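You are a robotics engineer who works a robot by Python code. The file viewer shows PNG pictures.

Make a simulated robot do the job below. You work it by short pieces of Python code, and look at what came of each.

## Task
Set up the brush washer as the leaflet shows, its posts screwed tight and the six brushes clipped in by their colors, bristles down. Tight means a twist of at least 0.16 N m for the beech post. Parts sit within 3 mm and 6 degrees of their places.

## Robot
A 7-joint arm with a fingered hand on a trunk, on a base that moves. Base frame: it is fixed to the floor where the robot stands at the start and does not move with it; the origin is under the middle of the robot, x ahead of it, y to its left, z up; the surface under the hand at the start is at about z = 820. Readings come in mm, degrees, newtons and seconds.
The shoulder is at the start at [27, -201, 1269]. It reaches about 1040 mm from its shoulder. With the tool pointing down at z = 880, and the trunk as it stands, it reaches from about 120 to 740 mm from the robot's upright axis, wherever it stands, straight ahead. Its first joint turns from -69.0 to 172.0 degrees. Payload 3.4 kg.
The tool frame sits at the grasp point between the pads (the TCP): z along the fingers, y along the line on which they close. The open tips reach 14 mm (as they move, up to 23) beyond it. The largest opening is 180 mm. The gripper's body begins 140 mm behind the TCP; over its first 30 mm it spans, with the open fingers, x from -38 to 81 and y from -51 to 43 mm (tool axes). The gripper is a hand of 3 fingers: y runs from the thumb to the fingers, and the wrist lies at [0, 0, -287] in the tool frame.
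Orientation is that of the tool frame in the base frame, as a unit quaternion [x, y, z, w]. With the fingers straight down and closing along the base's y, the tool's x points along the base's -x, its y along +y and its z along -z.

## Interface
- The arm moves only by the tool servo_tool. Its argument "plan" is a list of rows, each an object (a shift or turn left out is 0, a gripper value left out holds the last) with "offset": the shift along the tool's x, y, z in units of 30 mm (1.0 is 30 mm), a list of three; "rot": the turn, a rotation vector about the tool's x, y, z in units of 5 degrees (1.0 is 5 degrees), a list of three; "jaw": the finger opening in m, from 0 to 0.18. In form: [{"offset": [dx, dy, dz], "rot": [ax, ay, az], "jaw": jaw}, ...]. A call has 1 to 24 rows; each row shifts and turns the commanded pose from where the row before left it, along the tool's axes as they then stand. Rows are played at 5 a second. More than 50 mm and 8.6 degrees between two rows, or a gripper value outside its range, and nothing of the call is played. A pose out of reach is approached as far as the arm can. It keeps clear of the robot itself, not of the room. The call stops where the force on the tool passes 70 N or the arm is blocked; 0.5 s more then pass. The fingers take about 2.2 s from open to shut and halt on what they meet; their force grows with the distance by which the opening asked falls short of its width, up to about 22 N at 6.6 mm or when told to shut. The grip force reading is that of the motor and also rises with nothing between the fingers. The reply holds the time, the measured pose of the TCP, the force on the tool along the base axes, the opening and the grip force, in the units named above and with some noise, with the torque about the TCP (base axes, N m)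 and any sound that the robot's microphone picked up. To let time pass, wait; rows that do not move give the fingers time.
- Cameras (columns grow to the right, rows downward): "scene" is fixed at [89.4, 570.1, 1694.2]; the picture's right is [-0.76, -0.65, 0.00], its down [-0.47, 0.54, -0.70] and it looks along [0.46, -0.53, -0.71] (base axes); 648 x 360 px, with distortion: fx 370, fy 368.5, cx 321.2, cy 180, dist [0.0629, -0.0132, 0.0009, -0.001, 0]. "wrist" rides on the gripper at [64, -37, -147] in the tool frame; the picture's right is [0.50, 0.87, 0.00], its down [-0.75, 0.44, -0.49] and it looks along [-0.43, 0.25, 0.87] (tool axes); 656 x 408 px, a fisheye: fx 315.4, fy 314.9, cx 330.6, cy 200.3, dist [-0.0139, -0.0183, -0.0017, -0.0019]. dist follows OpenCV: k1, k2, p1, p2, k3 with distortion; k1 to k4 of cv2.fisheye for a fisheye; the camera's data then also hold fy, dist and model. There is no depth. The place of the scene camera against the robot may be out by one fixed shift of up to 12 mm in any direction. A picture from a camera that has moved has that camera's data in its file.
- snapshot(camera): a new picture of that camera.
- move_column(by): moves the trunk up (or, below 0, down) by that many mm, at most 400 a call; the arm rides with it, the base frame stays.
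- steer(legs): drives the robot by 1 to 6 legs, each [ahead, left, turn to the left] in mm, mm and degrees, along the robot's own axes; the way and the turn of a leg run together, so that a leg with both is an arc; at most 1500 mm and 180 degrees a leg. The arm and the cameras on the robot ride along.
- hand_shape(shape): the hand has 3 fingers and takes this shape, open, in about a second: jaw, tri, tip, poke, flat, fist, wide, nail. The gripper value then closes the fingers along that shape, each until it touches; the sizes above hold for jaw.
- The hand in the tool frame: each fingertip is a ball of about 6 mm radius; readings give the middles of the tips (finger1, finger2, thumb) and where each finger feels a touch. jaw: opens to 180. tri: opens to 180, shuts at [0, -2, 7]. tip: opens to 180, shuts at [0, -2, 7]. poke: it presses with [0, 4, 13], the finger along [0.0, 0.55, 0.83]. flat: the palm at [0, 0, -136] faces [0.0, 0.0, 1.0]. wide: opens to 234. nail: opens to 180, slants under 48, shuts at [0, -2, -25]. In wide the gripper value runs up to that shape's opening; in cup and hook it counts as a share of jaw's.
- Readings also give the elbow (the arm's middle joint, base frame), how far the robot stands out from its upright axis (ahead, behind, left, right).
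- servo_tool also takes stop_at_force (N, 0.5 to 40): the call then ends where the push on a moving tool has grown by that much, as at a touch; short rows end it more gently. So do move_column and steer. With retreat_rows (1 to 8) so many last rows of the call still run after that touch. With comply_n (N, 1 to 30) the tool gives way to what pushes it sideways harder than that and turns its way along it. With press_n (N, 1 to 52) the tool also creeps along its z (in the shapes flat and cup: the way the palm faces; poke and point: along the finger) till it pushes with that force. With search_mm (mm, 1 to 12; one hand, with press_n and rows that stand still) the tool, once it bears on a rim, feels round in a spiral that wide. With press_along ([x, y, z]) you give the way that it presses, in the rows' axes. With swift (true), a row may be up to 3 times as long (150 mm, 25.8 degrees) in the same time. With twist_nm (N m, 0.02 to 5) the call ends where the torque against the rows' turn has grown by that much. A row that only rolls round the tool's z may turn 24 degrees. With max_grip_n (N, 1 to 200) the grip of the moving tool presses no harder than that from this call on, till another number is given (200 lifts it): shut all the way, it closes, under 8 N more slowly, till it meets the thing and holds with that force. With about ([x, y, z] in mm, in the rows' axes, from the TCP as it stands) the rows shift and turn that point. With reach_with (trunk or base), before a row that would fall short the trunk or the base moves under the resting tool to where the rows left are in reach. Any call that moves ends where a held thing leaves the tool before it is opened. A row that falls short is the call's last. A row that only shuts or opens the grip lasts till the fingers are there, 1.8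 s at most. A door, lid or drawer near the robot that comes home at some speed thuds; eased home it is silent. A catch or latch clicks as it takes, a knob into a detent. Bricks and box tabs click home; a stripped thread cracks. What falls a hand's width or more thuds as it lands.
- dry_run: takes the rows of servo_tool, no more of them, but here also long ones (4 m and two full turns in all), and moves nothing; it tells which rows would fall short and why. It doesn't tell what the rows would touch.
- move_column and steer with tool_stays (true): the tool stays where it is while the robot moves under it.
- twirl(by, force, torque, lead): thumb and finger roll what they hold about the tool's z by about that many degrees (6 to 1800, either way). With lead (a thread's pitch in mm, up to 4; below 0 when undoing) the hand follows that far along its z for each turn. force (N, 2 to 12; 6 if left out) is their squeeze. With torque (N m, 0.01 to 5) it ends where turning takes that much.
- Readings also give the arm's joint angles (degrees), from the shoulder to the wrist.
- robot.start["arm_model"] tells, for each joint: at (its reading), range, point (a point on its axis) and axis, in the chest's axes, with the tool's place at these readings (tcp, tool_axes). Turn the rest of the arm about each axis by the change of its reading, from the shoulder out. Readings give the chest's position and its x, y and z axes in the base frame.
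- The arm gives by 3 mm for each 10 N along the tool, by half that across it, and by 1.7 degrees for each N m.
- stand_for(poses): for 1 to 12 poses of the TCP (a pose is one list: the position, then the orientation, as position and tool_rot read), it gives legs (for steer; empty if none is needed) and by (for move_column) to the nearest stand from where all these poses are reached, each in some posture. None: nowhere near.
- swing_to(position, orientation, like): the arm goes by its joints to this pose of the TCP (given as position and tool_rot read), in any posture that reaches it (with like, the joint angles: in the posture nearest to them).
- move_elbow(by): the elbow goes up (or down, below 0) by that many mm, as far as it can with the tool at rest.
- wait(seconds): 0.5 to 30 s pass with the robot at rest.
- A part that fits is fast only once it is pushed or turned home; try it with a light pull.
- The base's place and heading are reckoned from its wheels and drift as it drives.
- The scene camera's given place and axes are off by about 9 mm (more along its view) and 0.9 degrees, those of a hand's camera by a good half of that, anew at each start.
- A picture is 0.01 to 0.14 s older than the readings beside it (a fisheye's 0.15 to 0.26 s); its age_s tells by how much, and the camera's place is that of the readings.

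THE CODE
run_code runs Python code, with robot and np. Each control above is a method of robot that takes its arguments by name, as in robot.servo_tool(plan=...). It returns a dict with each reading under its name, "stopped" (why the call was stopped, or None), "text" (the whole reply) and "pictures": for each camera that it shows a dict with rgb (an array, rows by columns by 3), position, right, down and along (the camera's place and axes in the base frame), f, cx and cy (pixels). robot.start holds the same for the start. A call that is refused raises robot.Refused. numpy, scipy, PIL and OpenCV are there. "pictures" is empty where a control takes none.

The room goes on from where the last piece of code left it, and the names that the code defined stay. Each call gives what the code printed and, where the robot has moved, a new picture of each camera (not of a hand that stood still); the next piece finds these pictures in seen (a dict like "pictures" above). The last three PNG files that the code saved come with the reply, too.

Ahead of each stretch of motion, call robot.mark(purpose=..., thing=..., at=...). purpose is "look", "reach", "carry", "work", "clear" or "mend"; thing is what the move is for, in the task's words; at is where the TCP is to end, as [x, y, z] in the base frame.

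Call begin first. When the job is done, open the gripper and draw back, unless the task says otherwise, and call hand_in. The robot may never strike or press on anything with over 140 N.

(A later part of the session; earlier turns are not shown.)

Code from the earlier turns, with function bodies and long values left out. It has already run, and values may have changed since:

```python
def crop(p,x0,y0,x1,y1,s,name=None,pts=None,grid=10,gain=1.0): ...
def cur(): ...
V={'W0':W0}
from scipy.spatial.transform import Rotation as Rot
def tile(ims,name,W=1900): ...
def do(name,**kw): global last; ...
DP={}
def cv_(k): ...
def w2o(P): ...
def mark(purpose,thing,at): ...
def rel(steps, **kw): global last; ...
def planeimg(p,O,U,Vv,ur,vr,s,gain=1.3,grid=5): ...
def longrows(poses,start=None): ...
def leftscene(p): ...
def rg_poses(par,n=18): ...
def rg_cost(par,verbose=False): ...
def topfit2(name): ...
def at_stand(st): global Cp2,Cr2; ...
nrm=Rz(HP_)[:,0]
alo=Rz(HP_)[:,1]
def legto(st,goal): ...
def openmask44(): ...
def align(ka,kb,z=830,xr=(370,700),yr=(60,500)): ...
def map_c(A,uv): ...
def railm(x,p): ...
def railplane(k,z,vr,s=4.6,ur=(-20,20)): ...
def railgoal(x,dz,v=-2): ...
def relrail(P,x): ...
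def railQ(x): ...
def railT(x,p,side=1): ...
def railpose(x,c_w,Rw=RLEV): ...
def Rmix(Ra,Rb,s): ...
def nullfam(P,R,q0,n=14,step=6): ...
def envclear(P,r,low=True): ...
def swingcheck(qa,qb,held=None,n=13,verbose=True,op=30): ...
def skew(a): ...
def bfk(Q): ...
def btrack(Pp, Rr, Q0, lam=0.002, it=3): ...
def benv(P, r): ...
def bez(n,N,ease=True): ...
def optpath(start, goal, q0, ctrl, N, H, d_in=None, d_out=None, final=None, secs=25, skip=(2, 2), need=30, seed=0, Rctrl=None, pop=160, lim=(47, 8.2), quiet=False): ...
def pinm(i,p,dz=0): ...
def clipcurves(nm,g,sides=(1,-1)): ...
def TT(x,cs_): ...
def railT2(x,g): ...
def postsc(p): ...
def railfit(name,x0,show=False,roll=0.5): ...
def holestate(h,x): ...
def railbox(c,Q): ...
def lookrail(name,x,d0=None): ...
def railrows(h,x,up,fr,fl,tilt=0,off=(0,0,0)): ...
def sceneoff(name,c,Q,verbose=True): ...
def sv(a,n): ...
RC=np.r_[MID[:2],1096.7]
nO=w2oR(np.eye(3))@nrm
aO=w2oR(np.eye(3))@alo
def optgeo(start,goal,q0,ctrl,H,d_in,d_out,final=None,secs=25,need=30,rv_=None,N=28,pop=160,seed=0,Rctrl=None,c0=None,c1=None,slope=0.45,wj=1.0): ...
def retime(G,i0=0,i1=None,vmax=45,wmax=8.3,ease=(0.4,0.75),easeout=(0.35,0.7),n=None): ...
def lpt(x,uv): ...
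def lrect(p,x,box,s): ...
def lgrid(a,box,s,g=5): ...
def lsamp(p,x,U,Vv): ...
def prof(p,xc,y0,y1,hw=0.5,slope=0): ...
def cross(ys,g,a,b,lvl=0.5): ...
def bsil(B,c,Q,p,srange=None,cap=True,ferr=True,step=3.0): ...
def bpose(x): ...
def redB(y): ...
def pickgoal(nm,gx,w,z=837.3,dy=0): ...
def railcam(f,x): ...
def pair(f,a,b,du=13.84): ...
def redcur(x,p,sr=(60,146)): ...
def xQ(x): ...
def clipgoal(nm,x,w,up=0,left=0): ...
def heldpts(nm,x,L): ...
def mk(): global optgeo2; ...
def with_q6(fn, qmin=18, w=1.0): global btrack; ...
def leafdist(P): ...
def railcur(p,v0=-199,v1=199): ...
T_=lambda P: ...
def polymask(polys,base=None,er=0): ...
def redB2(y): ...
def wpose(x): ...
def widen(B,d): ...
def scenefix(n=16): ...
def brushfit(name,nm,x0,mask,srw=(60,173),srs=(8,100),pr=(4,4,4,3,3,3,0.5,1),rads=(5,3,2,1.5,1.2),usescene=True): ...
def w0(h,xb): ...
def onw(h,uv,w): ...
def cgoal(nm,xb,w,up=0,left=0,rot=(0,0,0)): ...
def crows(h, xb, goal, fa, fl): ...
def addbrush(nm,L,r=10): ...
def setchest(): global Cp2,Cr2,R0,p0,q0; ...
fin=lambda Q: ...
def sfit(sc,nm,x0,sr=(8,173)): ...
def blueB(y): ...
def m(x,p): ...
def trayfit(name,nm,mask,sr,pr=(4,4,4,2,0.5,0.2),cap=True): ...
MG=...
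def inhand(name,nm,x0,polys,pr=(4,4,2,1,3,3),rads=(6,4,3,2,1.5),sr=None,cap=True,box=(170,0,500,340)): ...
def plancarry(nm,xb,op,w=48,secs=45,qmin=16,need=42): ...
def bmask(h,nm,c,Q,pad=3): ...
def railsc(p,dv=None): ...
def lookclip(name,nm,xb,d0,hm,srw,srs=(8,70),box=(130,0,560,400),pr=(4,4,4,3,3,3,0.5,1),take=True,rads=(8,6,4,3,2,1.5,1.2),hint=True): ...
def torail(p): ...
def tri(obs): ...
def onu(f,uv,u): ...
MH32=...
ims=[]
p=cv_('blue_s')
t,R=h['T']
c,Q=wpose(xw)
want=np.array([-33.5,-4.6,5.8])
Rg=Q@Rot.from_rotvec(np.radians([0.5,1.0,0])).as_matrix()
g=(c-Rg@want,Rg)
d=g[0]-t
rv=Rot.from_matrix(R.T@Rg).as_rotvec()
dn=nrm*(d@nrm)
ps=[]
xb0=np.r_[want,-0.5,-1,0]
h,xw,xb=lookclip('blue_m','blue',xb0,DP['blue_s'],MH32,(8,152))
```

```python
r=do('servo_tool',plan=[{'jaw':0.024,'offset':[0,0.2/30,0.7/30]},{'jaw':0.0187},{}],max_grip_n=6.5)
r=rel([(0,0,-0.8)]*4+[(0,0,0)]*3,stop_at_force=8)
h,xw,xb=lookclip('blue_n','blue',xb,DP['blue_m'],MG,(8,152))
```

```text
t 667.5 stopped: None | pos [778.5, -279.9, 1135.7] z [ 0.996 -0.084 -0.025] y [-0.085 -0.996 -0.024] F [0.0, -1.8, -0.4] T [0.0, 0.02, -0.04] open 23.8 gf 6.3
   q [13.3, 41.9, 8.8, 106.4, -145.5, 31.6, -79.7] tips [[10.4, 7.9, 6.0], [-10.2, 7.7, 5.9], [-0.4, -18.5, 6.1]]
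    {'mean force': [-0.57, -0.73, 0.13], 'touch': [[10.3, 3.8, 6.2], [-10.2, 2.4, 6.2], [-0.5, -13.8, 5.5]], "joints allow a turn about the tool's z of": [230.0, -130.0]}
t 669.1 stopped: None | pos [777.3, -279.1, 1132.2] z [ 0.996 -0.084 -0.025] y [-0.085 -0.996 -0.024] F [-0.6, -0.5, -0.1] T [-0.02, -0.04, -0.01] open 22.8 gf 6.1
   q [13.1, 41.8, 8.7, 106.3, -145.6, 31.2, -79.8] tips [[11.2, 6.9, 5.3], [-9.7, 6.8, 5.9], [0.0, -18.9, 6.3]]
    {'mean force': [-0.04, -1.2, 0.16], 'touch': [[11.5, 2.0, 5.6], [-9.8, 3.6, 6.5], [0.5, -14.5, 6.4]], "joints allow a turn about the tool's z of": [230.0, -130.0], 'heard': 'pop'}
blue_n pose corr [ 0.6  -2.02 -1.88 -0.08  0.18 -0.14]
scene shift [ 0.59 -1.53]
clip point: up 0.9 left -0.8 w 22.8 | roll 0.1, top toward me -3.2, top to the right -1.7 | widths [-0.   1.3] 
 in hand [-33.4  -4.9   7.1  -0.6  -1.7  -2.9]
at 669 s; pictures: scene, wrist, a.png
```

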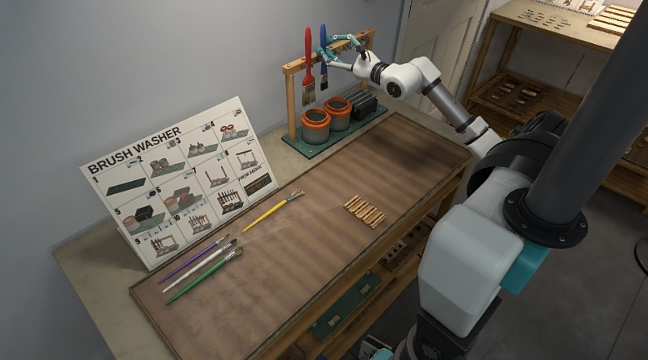

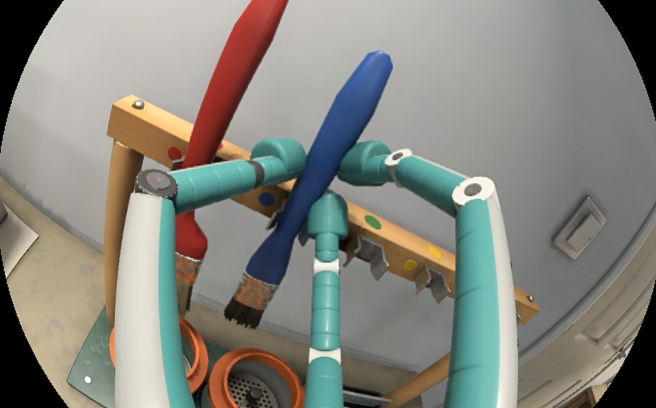

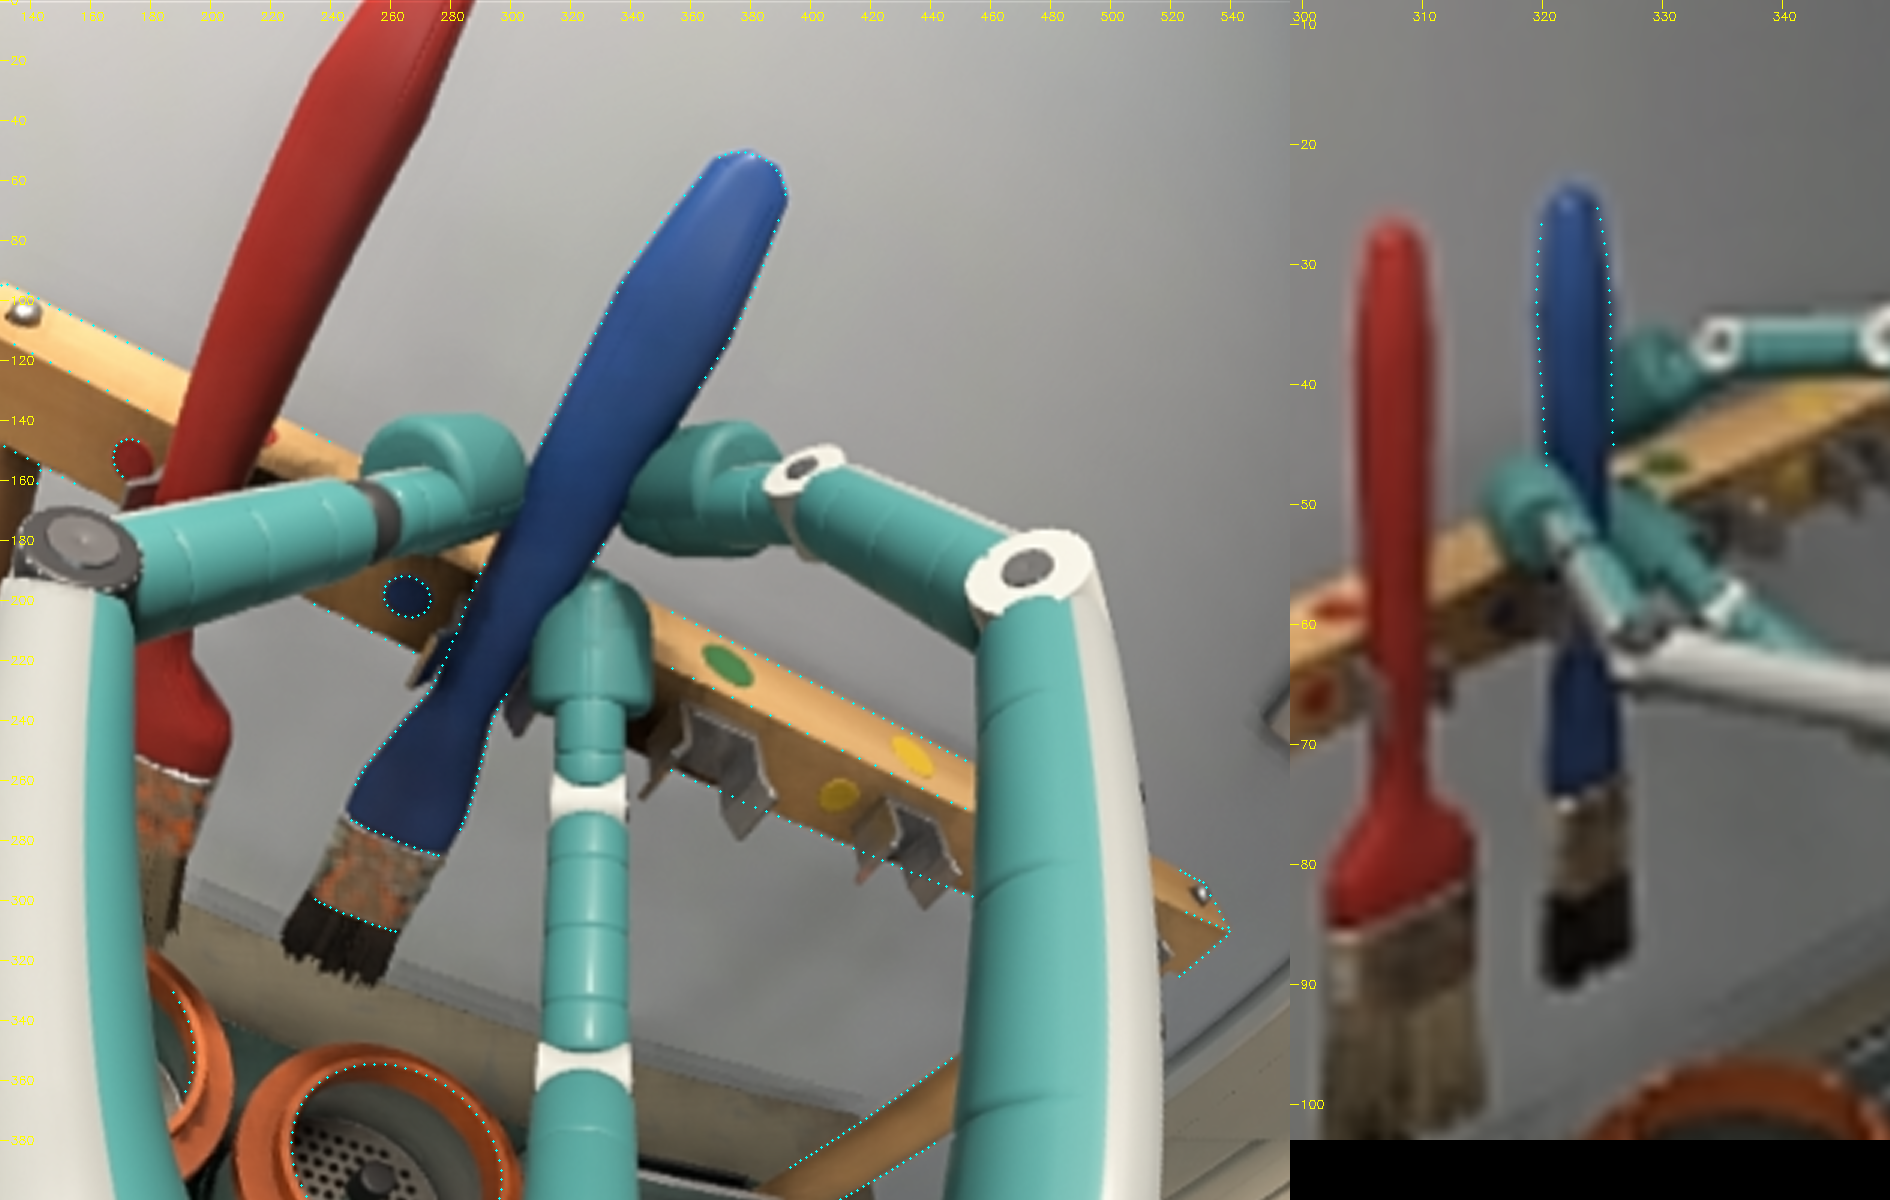

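```python
g=cgoal('blue',xb,18,up=0.7,left=-0.5,rot=(0,1.5,0))
mark('work','blue brush',w2o(g[0]))
fa=np.array([0,0,0,1.2,1.2,1,0.8,0.6]); fa/=fa.sum()
r=do('servo_tool',plan=crows(h,xb,g,fa,[.35,.4,.25,0,0,0,0,0])+[{}]*2,stop_at_force=3.5)
h,xw,xb=lookclip('blue_o','blue',xb,DP['blue_n'],MG,(8,152))
```

```text
advance 4.8 left 0.3 up -0.2 turn [0.1 4.7 1.6]
t 671.4 stopped: None | pos [777.7, -279.6, 1130.7] z [ 0.995 -0.081  0.057] y [-0.078 -0.996 -0.05 ] F [-2.4, -0.7, 0.0] T [-0.01, 0.07, 0.01] open 26.0 gf 6.4
   q [11.5, 39.9, 8.7, 104.4, -146.1, 23.6, -80.3] tips [[10.9, 6.9, 5.8], [-10.5, 7.5, 4.2], [0.3, -19.0, 5.4]]
    {'mean force': [-2.05, -0.77, 0.0], 'touch': [[11.3, 2.1, 6.4], [-9.9, 3.7, 5.2], [-0.2, -15.0, 6.1]], "joints allow a turn about the tool's z of": [250.0, -120.0]}
blue_o pose corr [ 0.07 -2.31 -1.77 -0.01 -0.14 -0.07]
scene shift [ 0.34 -1.52]
clip point: up -0.4 left -1.7 w 16.9 | roll 1.4, top toward me 0.7, top to the right -1.6 | widths [0.1 1.5] 
 in hand [-33.6  -3.6   8.9   0.6  -2.5  -4.3]
at 671 s; pictures: scene, wrist, a.png
```

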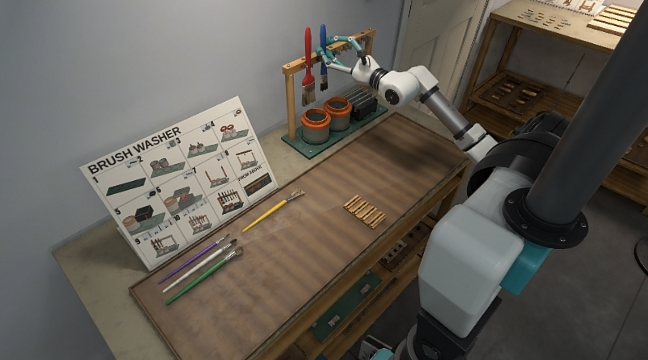

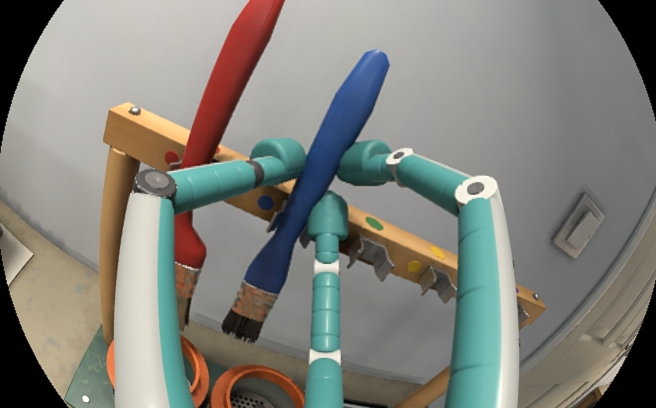

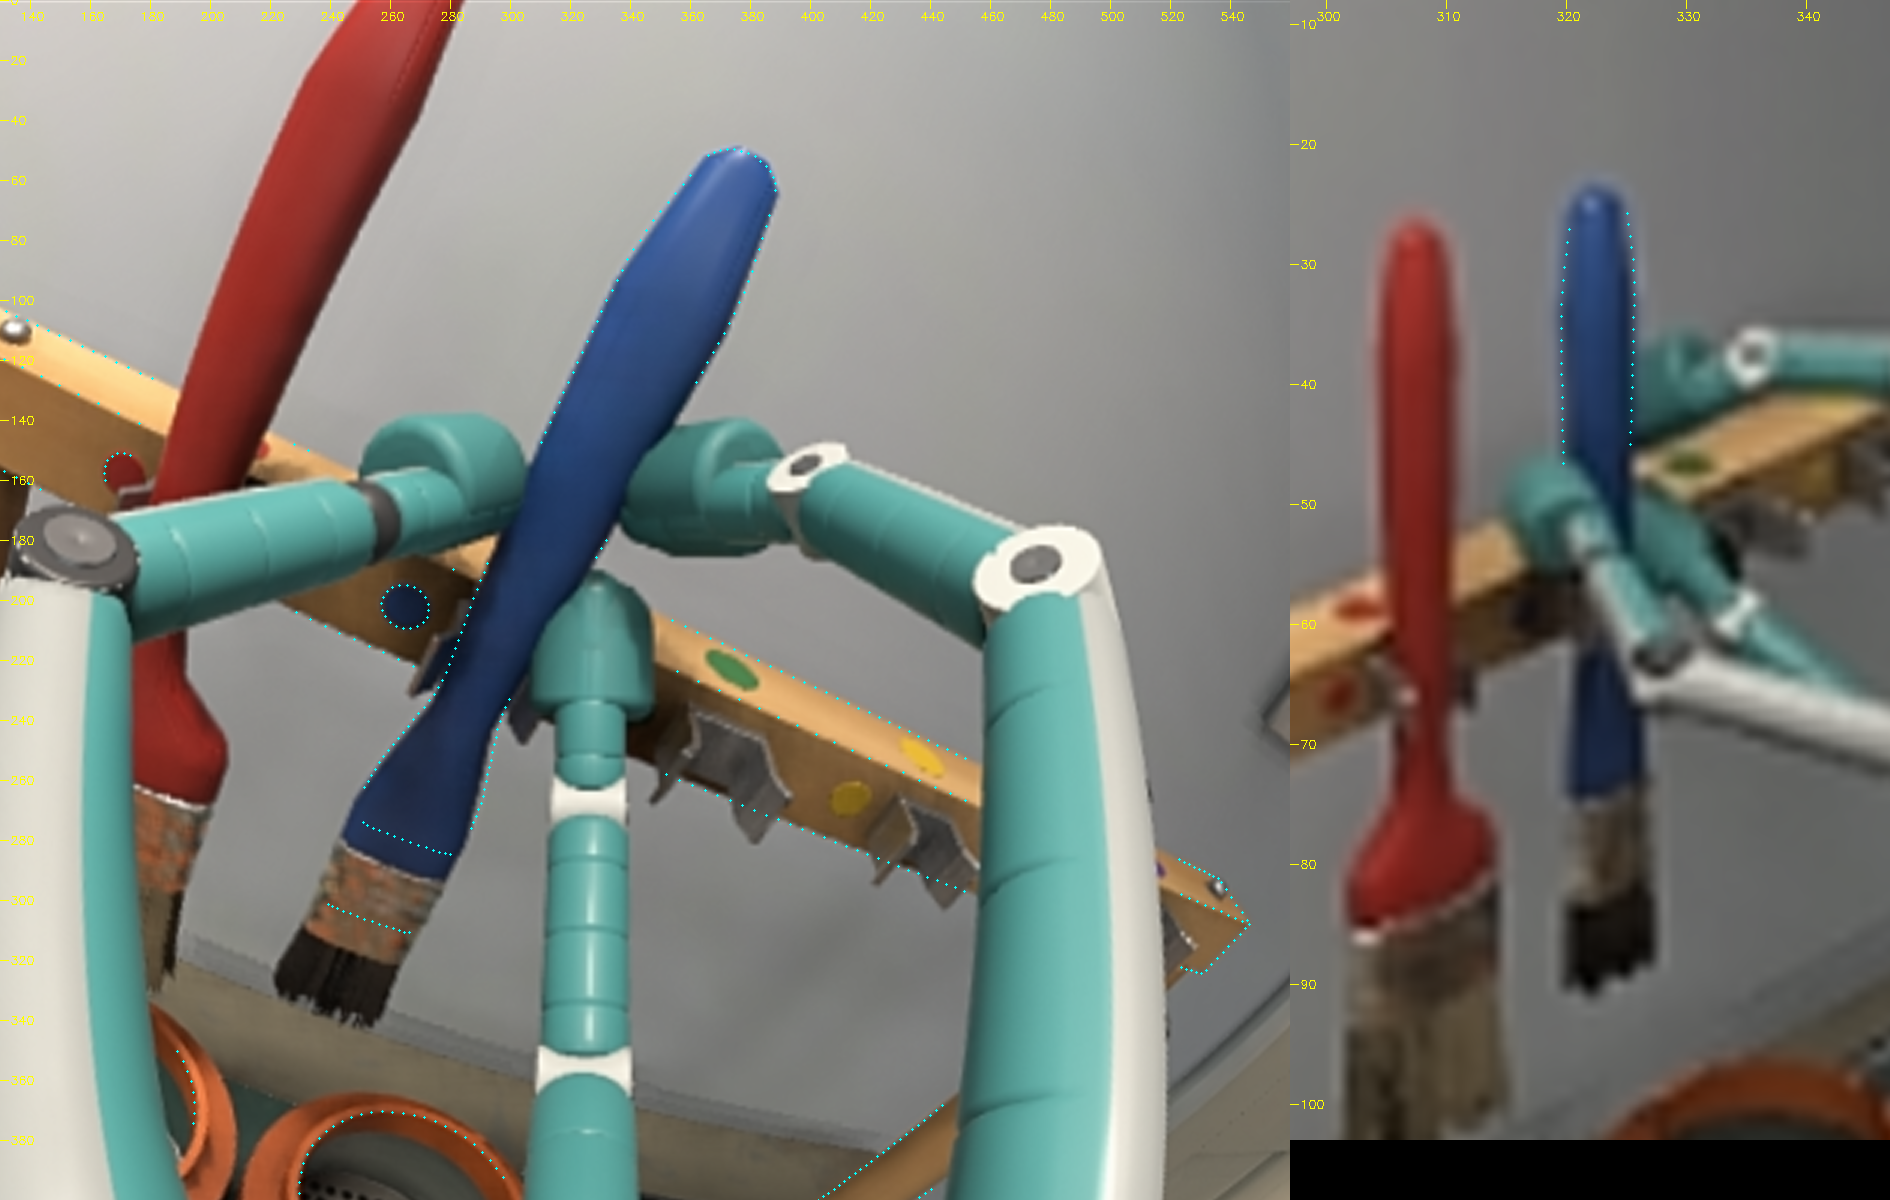

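```python
x0=np.array([-33.4,-4.9,2.5,-0.6,-8,-3.5]); h,xw,xb=lookclip('blue_o','blue',x0,DP['blue_o'],MG,(8,152),take=False)
for k in ('blue_l','blue_s','blue_m','blue_n','blue_o'): print(k,V[k]['rd']['force'],V[k]['rd'].get('mean force'),V[k]['rd']['wrist_torque'])
```

```text
blue_o pose corr [ 0.06 -2.31 -1.77 -0.01 -0.13 -0.06]
clip point: up 0.1 left -0.7 w 23.2 | roll 0.0, top toward me -4.0, top to the right -0.8 | widths [-0.   1.2] 
 in hand [-32.7  -4.7   2.7  -0.8  -7.2  -3.5]
blue_l [-1.9, 0.6, -1.5] None [-0.03, 0.09, 0.03]
blue_s [-1.2, 1.3, -0.7] [-0.84, 0.04, -0.73] [0.0, 0.0, -0.02]
blue_m [-0.9, 0.5, -0.6] None [-0.01, -0.01, -0.02]
blue_n [-0.6, -0.5, -0.1] [-0.04, -1.2, 0.16] [-0.02, -0.04, -0.01]
blue_o [-2.4, -0.7, 0.0] [-2.05, -0.77, 0.0] [-0.01, 0.07, 0.01]
at 671 s; pictures: a.png
```

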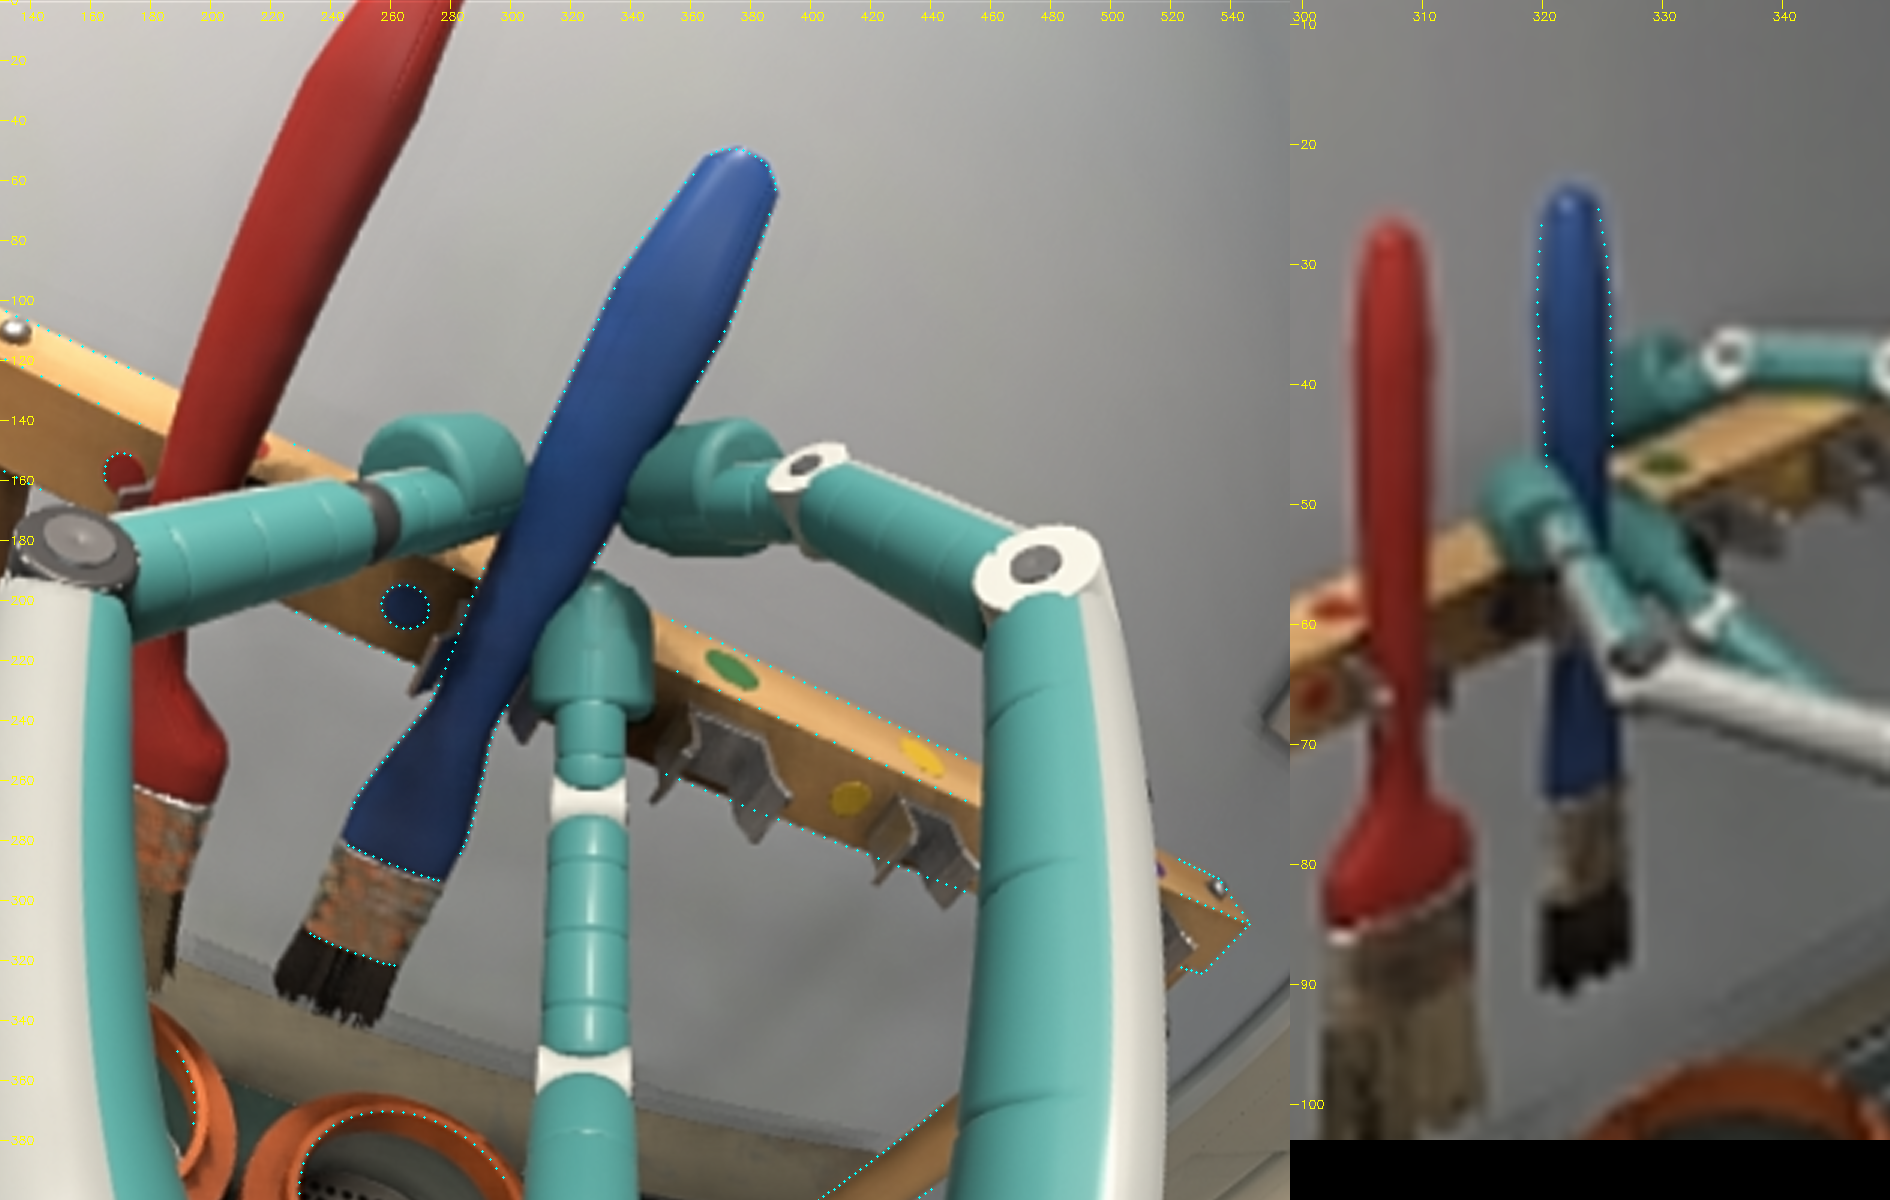

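```python
r=do('servo_tool',plan=[{'offset':[-0.3/30,0,0],'rot':[0,0.25,0]}]*4+[{}]*3,about=[0,-5,6.5],stop_at_force=4)
x0=xb.copy(); x0[4]-=5; x0[2]-=2.9
h,xw,xb=lookclip('blue_p','blue',x0,DP['blue_o'],MG,(8,152))
```

```text
t 673.0 stopped: None | pos [779.3, -278.5, 1130.0] z [ 0.986 -0.085  0.146] y [-0.078 -0.996 -0.051] F [-1.8, -1.0, 2.1] T [0.02, 0.01, -0.01] open 24.7 gf 6.4
   q [10.3, 37.0, 8.7, 101.8, -145.3, 15.1, -84.2] tips [[11.9, 7.2, 6.0], [-10.5, 7.5, 4.2], [0.2, -17.9, 5.6]]
    {'mean force': [-1.95, -1.08, 1.23], 'touch': [[12.2, 1.5, 6.3], [-10.4, 3.4, 4.6], [-0.5, -14.9, 6.2]], "joints allow a turn about the tool's z of": [280.0, -110.0]}
blue_p pose corr [ 0.05 -2.91 -1.22 -0.03  0.03 -0.08]
scene shift [ 0.33 -1.28]
clip point: up 0.0 left -0.6 w 23.5 | roll -0.3, top toward me -3.6, top to the right -0.7 | widths [-0.1  1.2] 
 in hand [-31.8  -4.4  -0.5  -0.9 -12.   -3.6]
at 673 s; pictures: scene, wrist, a.png
```

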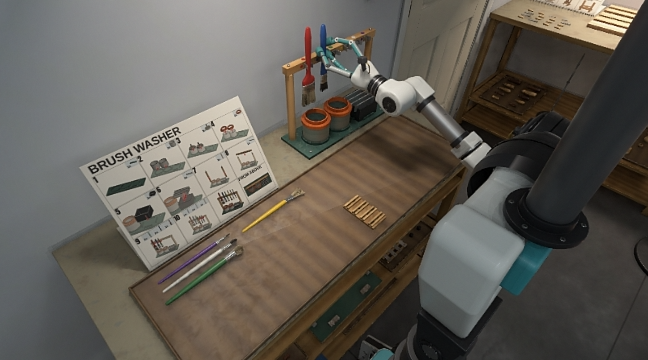

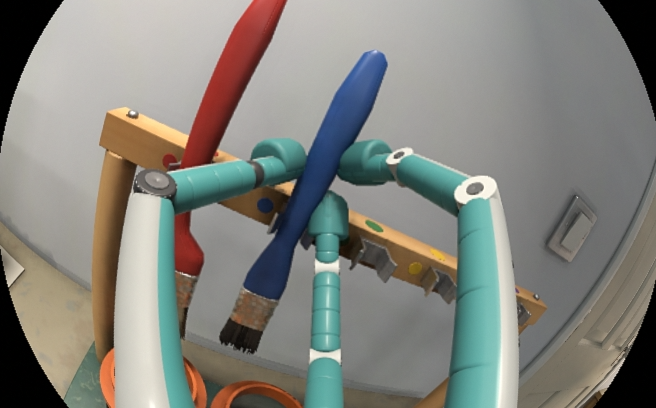

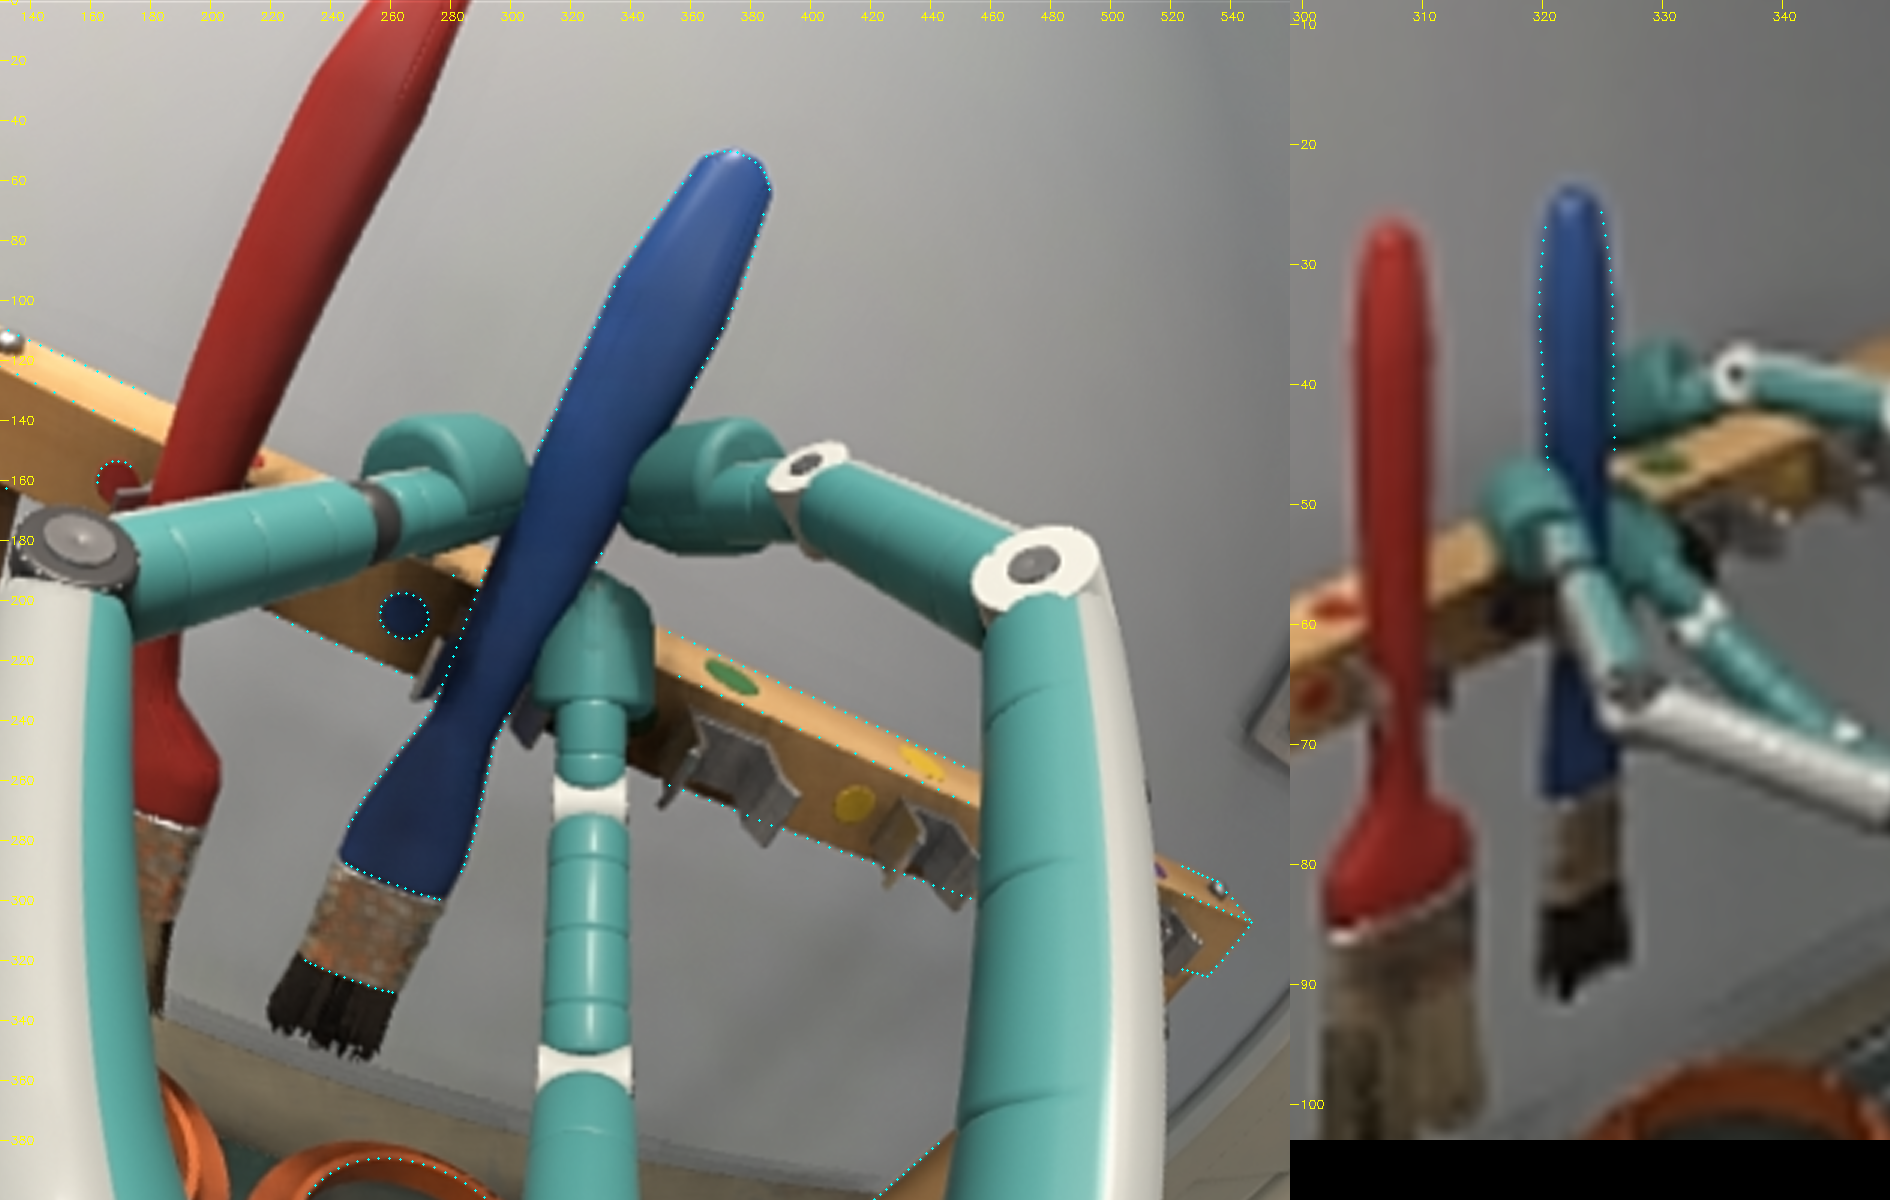

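```python
mark('mend','blue brush',cur()[0]-nO*13)
r=rel([tuple(-nO*a+np.array([0,0,b])-aO*c_) for a,b,c_ in ((3,0.6,0.4),(5,0.3,0.2),(4,0,0),(1.5,0,0))]+[(0,0,0)]*2)
x0=xb.copy(); x0[4]+=1.5; x0[2]+=0.8
h,xw,xb=lookclip('blue_q','blue',x0,DP['blue_p'],MG,(8,152))
```

```text
t 674.5 stopped: None | pos [767.6, -278.5, 1129.6] z [ 0.985 -0.089  0.147] y [-0.082 -0.995 -0.053] F [0.0, 0.2, 0.1] T [-0.01, -0.02, -0.01] open 25.1 gf 6.2
   q [8.0, 36.9, 10.4, 104.1, -145.0, 15.5, -84.2] tips [[12.2, 7.8, 6.0], [-11.2, 7.3, 5.7], [-0.3, -19.3, 6.5]]
    {'mean force': [-0.61, -0.13, 0.15], 'touch': [[10.9, 1.6, 5.5], [-10.8, 2.6, 6.0], [-0.1, -14.7, 5.4]], "joints allow a turn about the tool's z of": [280.0, -110.0]}
blue_q pose corr [ 0.28 -2.35 -2.11 -0.22  0.   -0.14]
scene shift [ 0.55 -1.42]
clip point: up -1.4 left 0.7 w 32.1 | roll -0.7, top toward me 2.3, top to the right 1.0 | widths [-0.   1.4] 
 in hand [-33.3  -5.5   3.   -1.2  -6.2  -2. ]
at 675 s; pictures: scene, wrist, a.png
```

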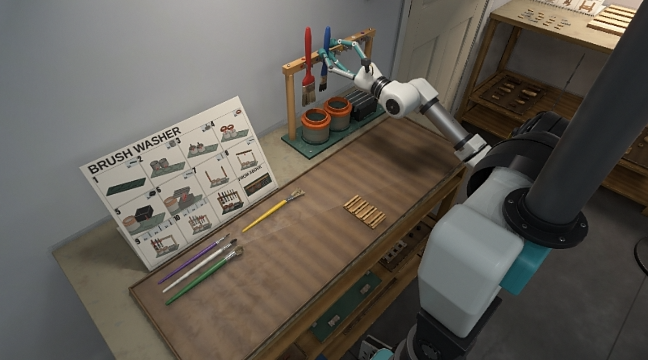

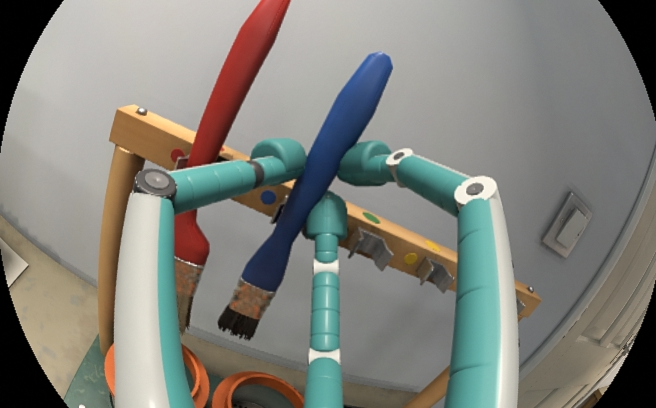

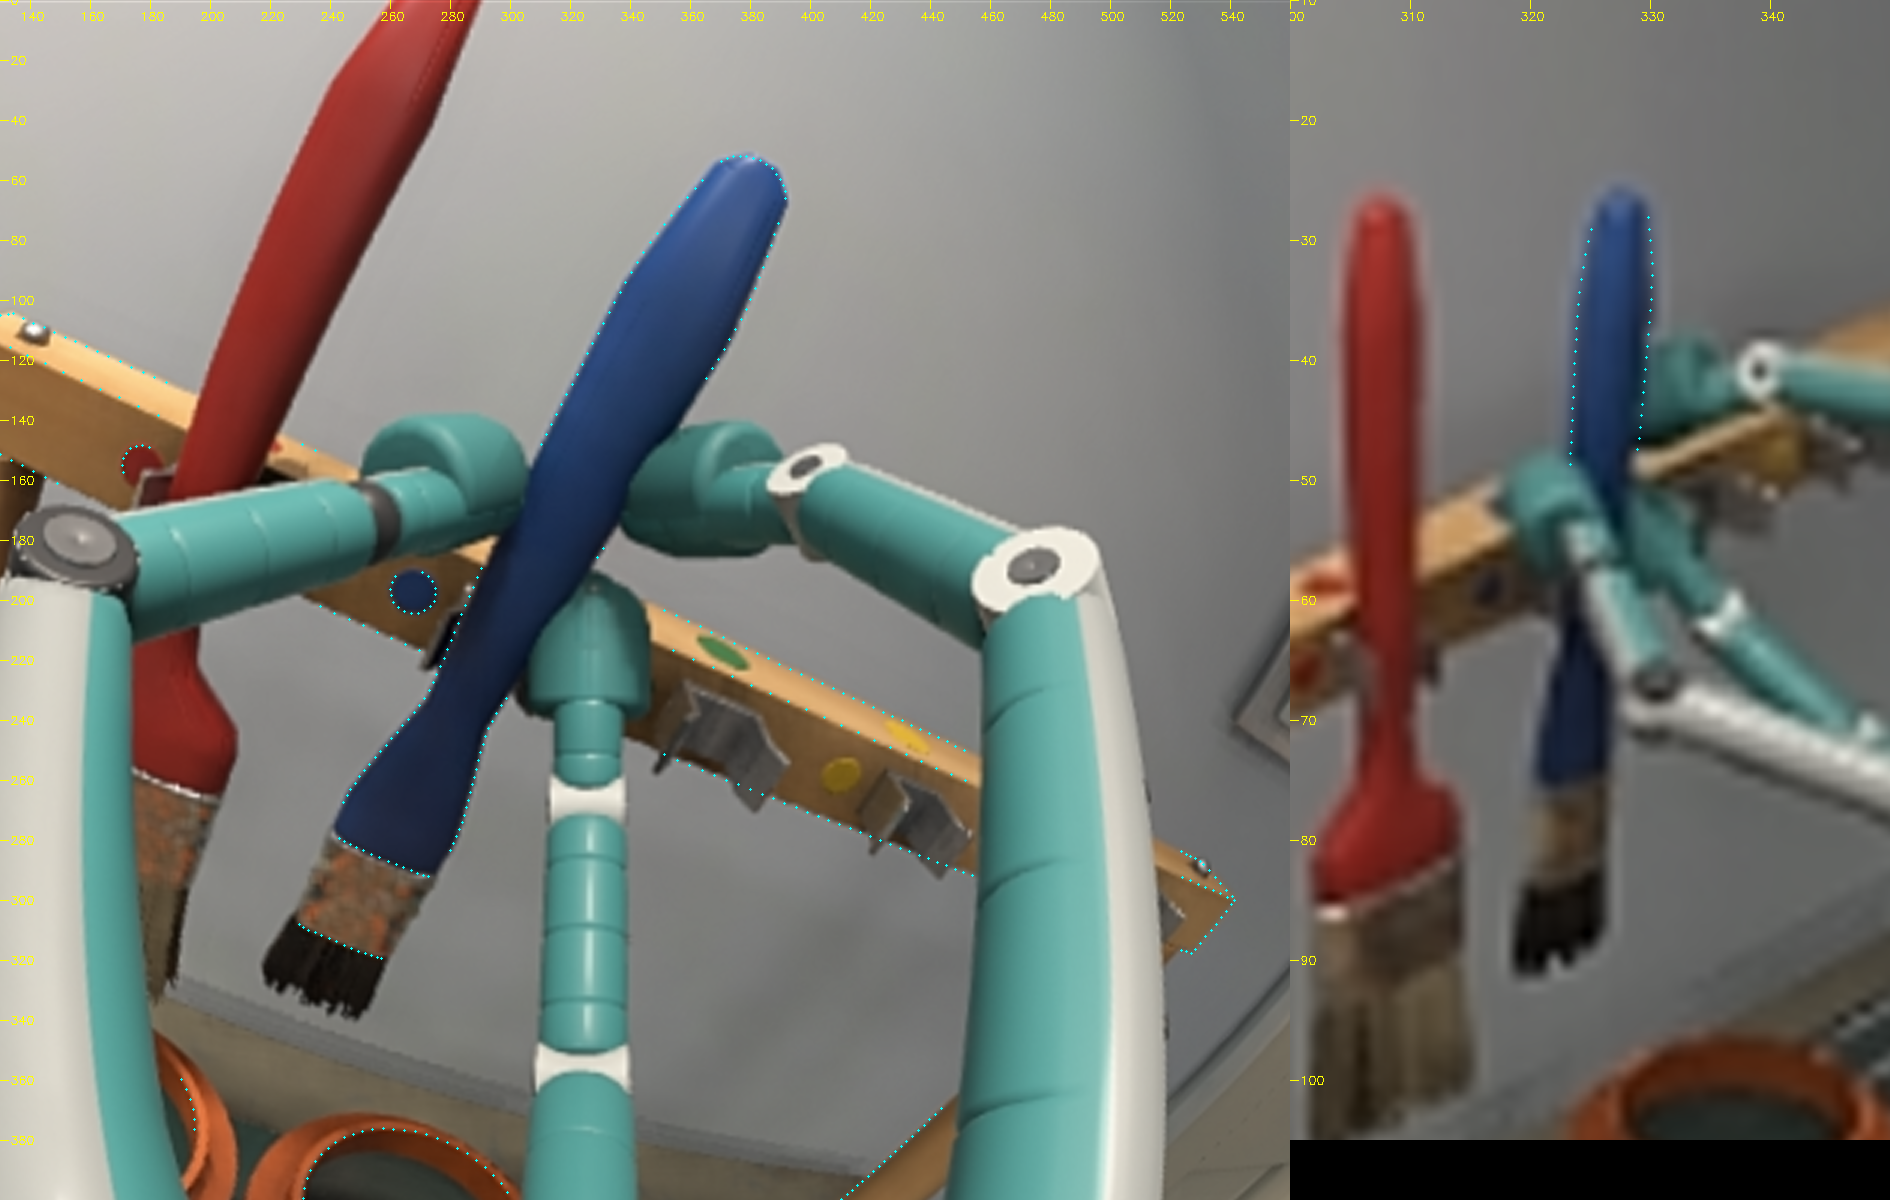

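```python
g=cgoal('blue',xb,20,up=0.5,left=-0.6,rot=(-0.4,2.3,0.3))
mark('work','blue brush',w2o(g[0]))
fa=np.array([1.5,3,3,2,1.2,0.8,0.6]); fa/=fa.sum()
r=do('servo_tool',plan=crows(h,xb,g,fa,[.6,.4,0,0,0,0,0])+[{}]*2,stop_at_force=3.5)
x0=xb.copy(); x0[4]-=3.5; x0[2]-=2
h,xw,xb=lookclip('blue_r','blue',x0,DP['blue_q'],MG,(8,152))
```

```text
advance 12.1 left -1.3 up 1.9 turn [ 0.4 -0.  -0.7]
t 676.6 stopped: None | pos [778.0, -281.8, 1131.9] z [ 0.985 -0.086  0.146] y [-0.08  -0.996 -0.041] F [-1.6, -0.9, 0.2] T [0.0, 0.04, -0.02] open 25.0 gf 6.7
   q [10.1, 37.6, 8.9, 102.1, -145.0, 15.2, -84.4] tips [[12.2, 7.8, 6.0], [-11.2, 7.3, 5.7], [-0.3, -19.3, 6.5]]
    {'mean force': [-1.09, 0.07, 0.01], 'touch': [[10.9, 1.3, 5.7], [-11.0, 2.0, 6.2], [-0.3, -15.0, 6.0]], "joints allow a turn about the tool's z of": [290.0, -110.0]}
blue_r pose corr [ 0.43 -2.62 -2.56 -0.14 -0.11 -0.2 ]
scene shift [ 0.42 -1.44]
clip point: up 1.1 left -0.6 w 23.5 | roll -0.7, top toward me -0.6, top to the right 1.3 | widths [-0.1  1.7] 
 in hand [-32.9  -6.4   0.7  -1.4  -9.1  -1. ]
at 677 s; pictures: scene, wrist, a.png
```

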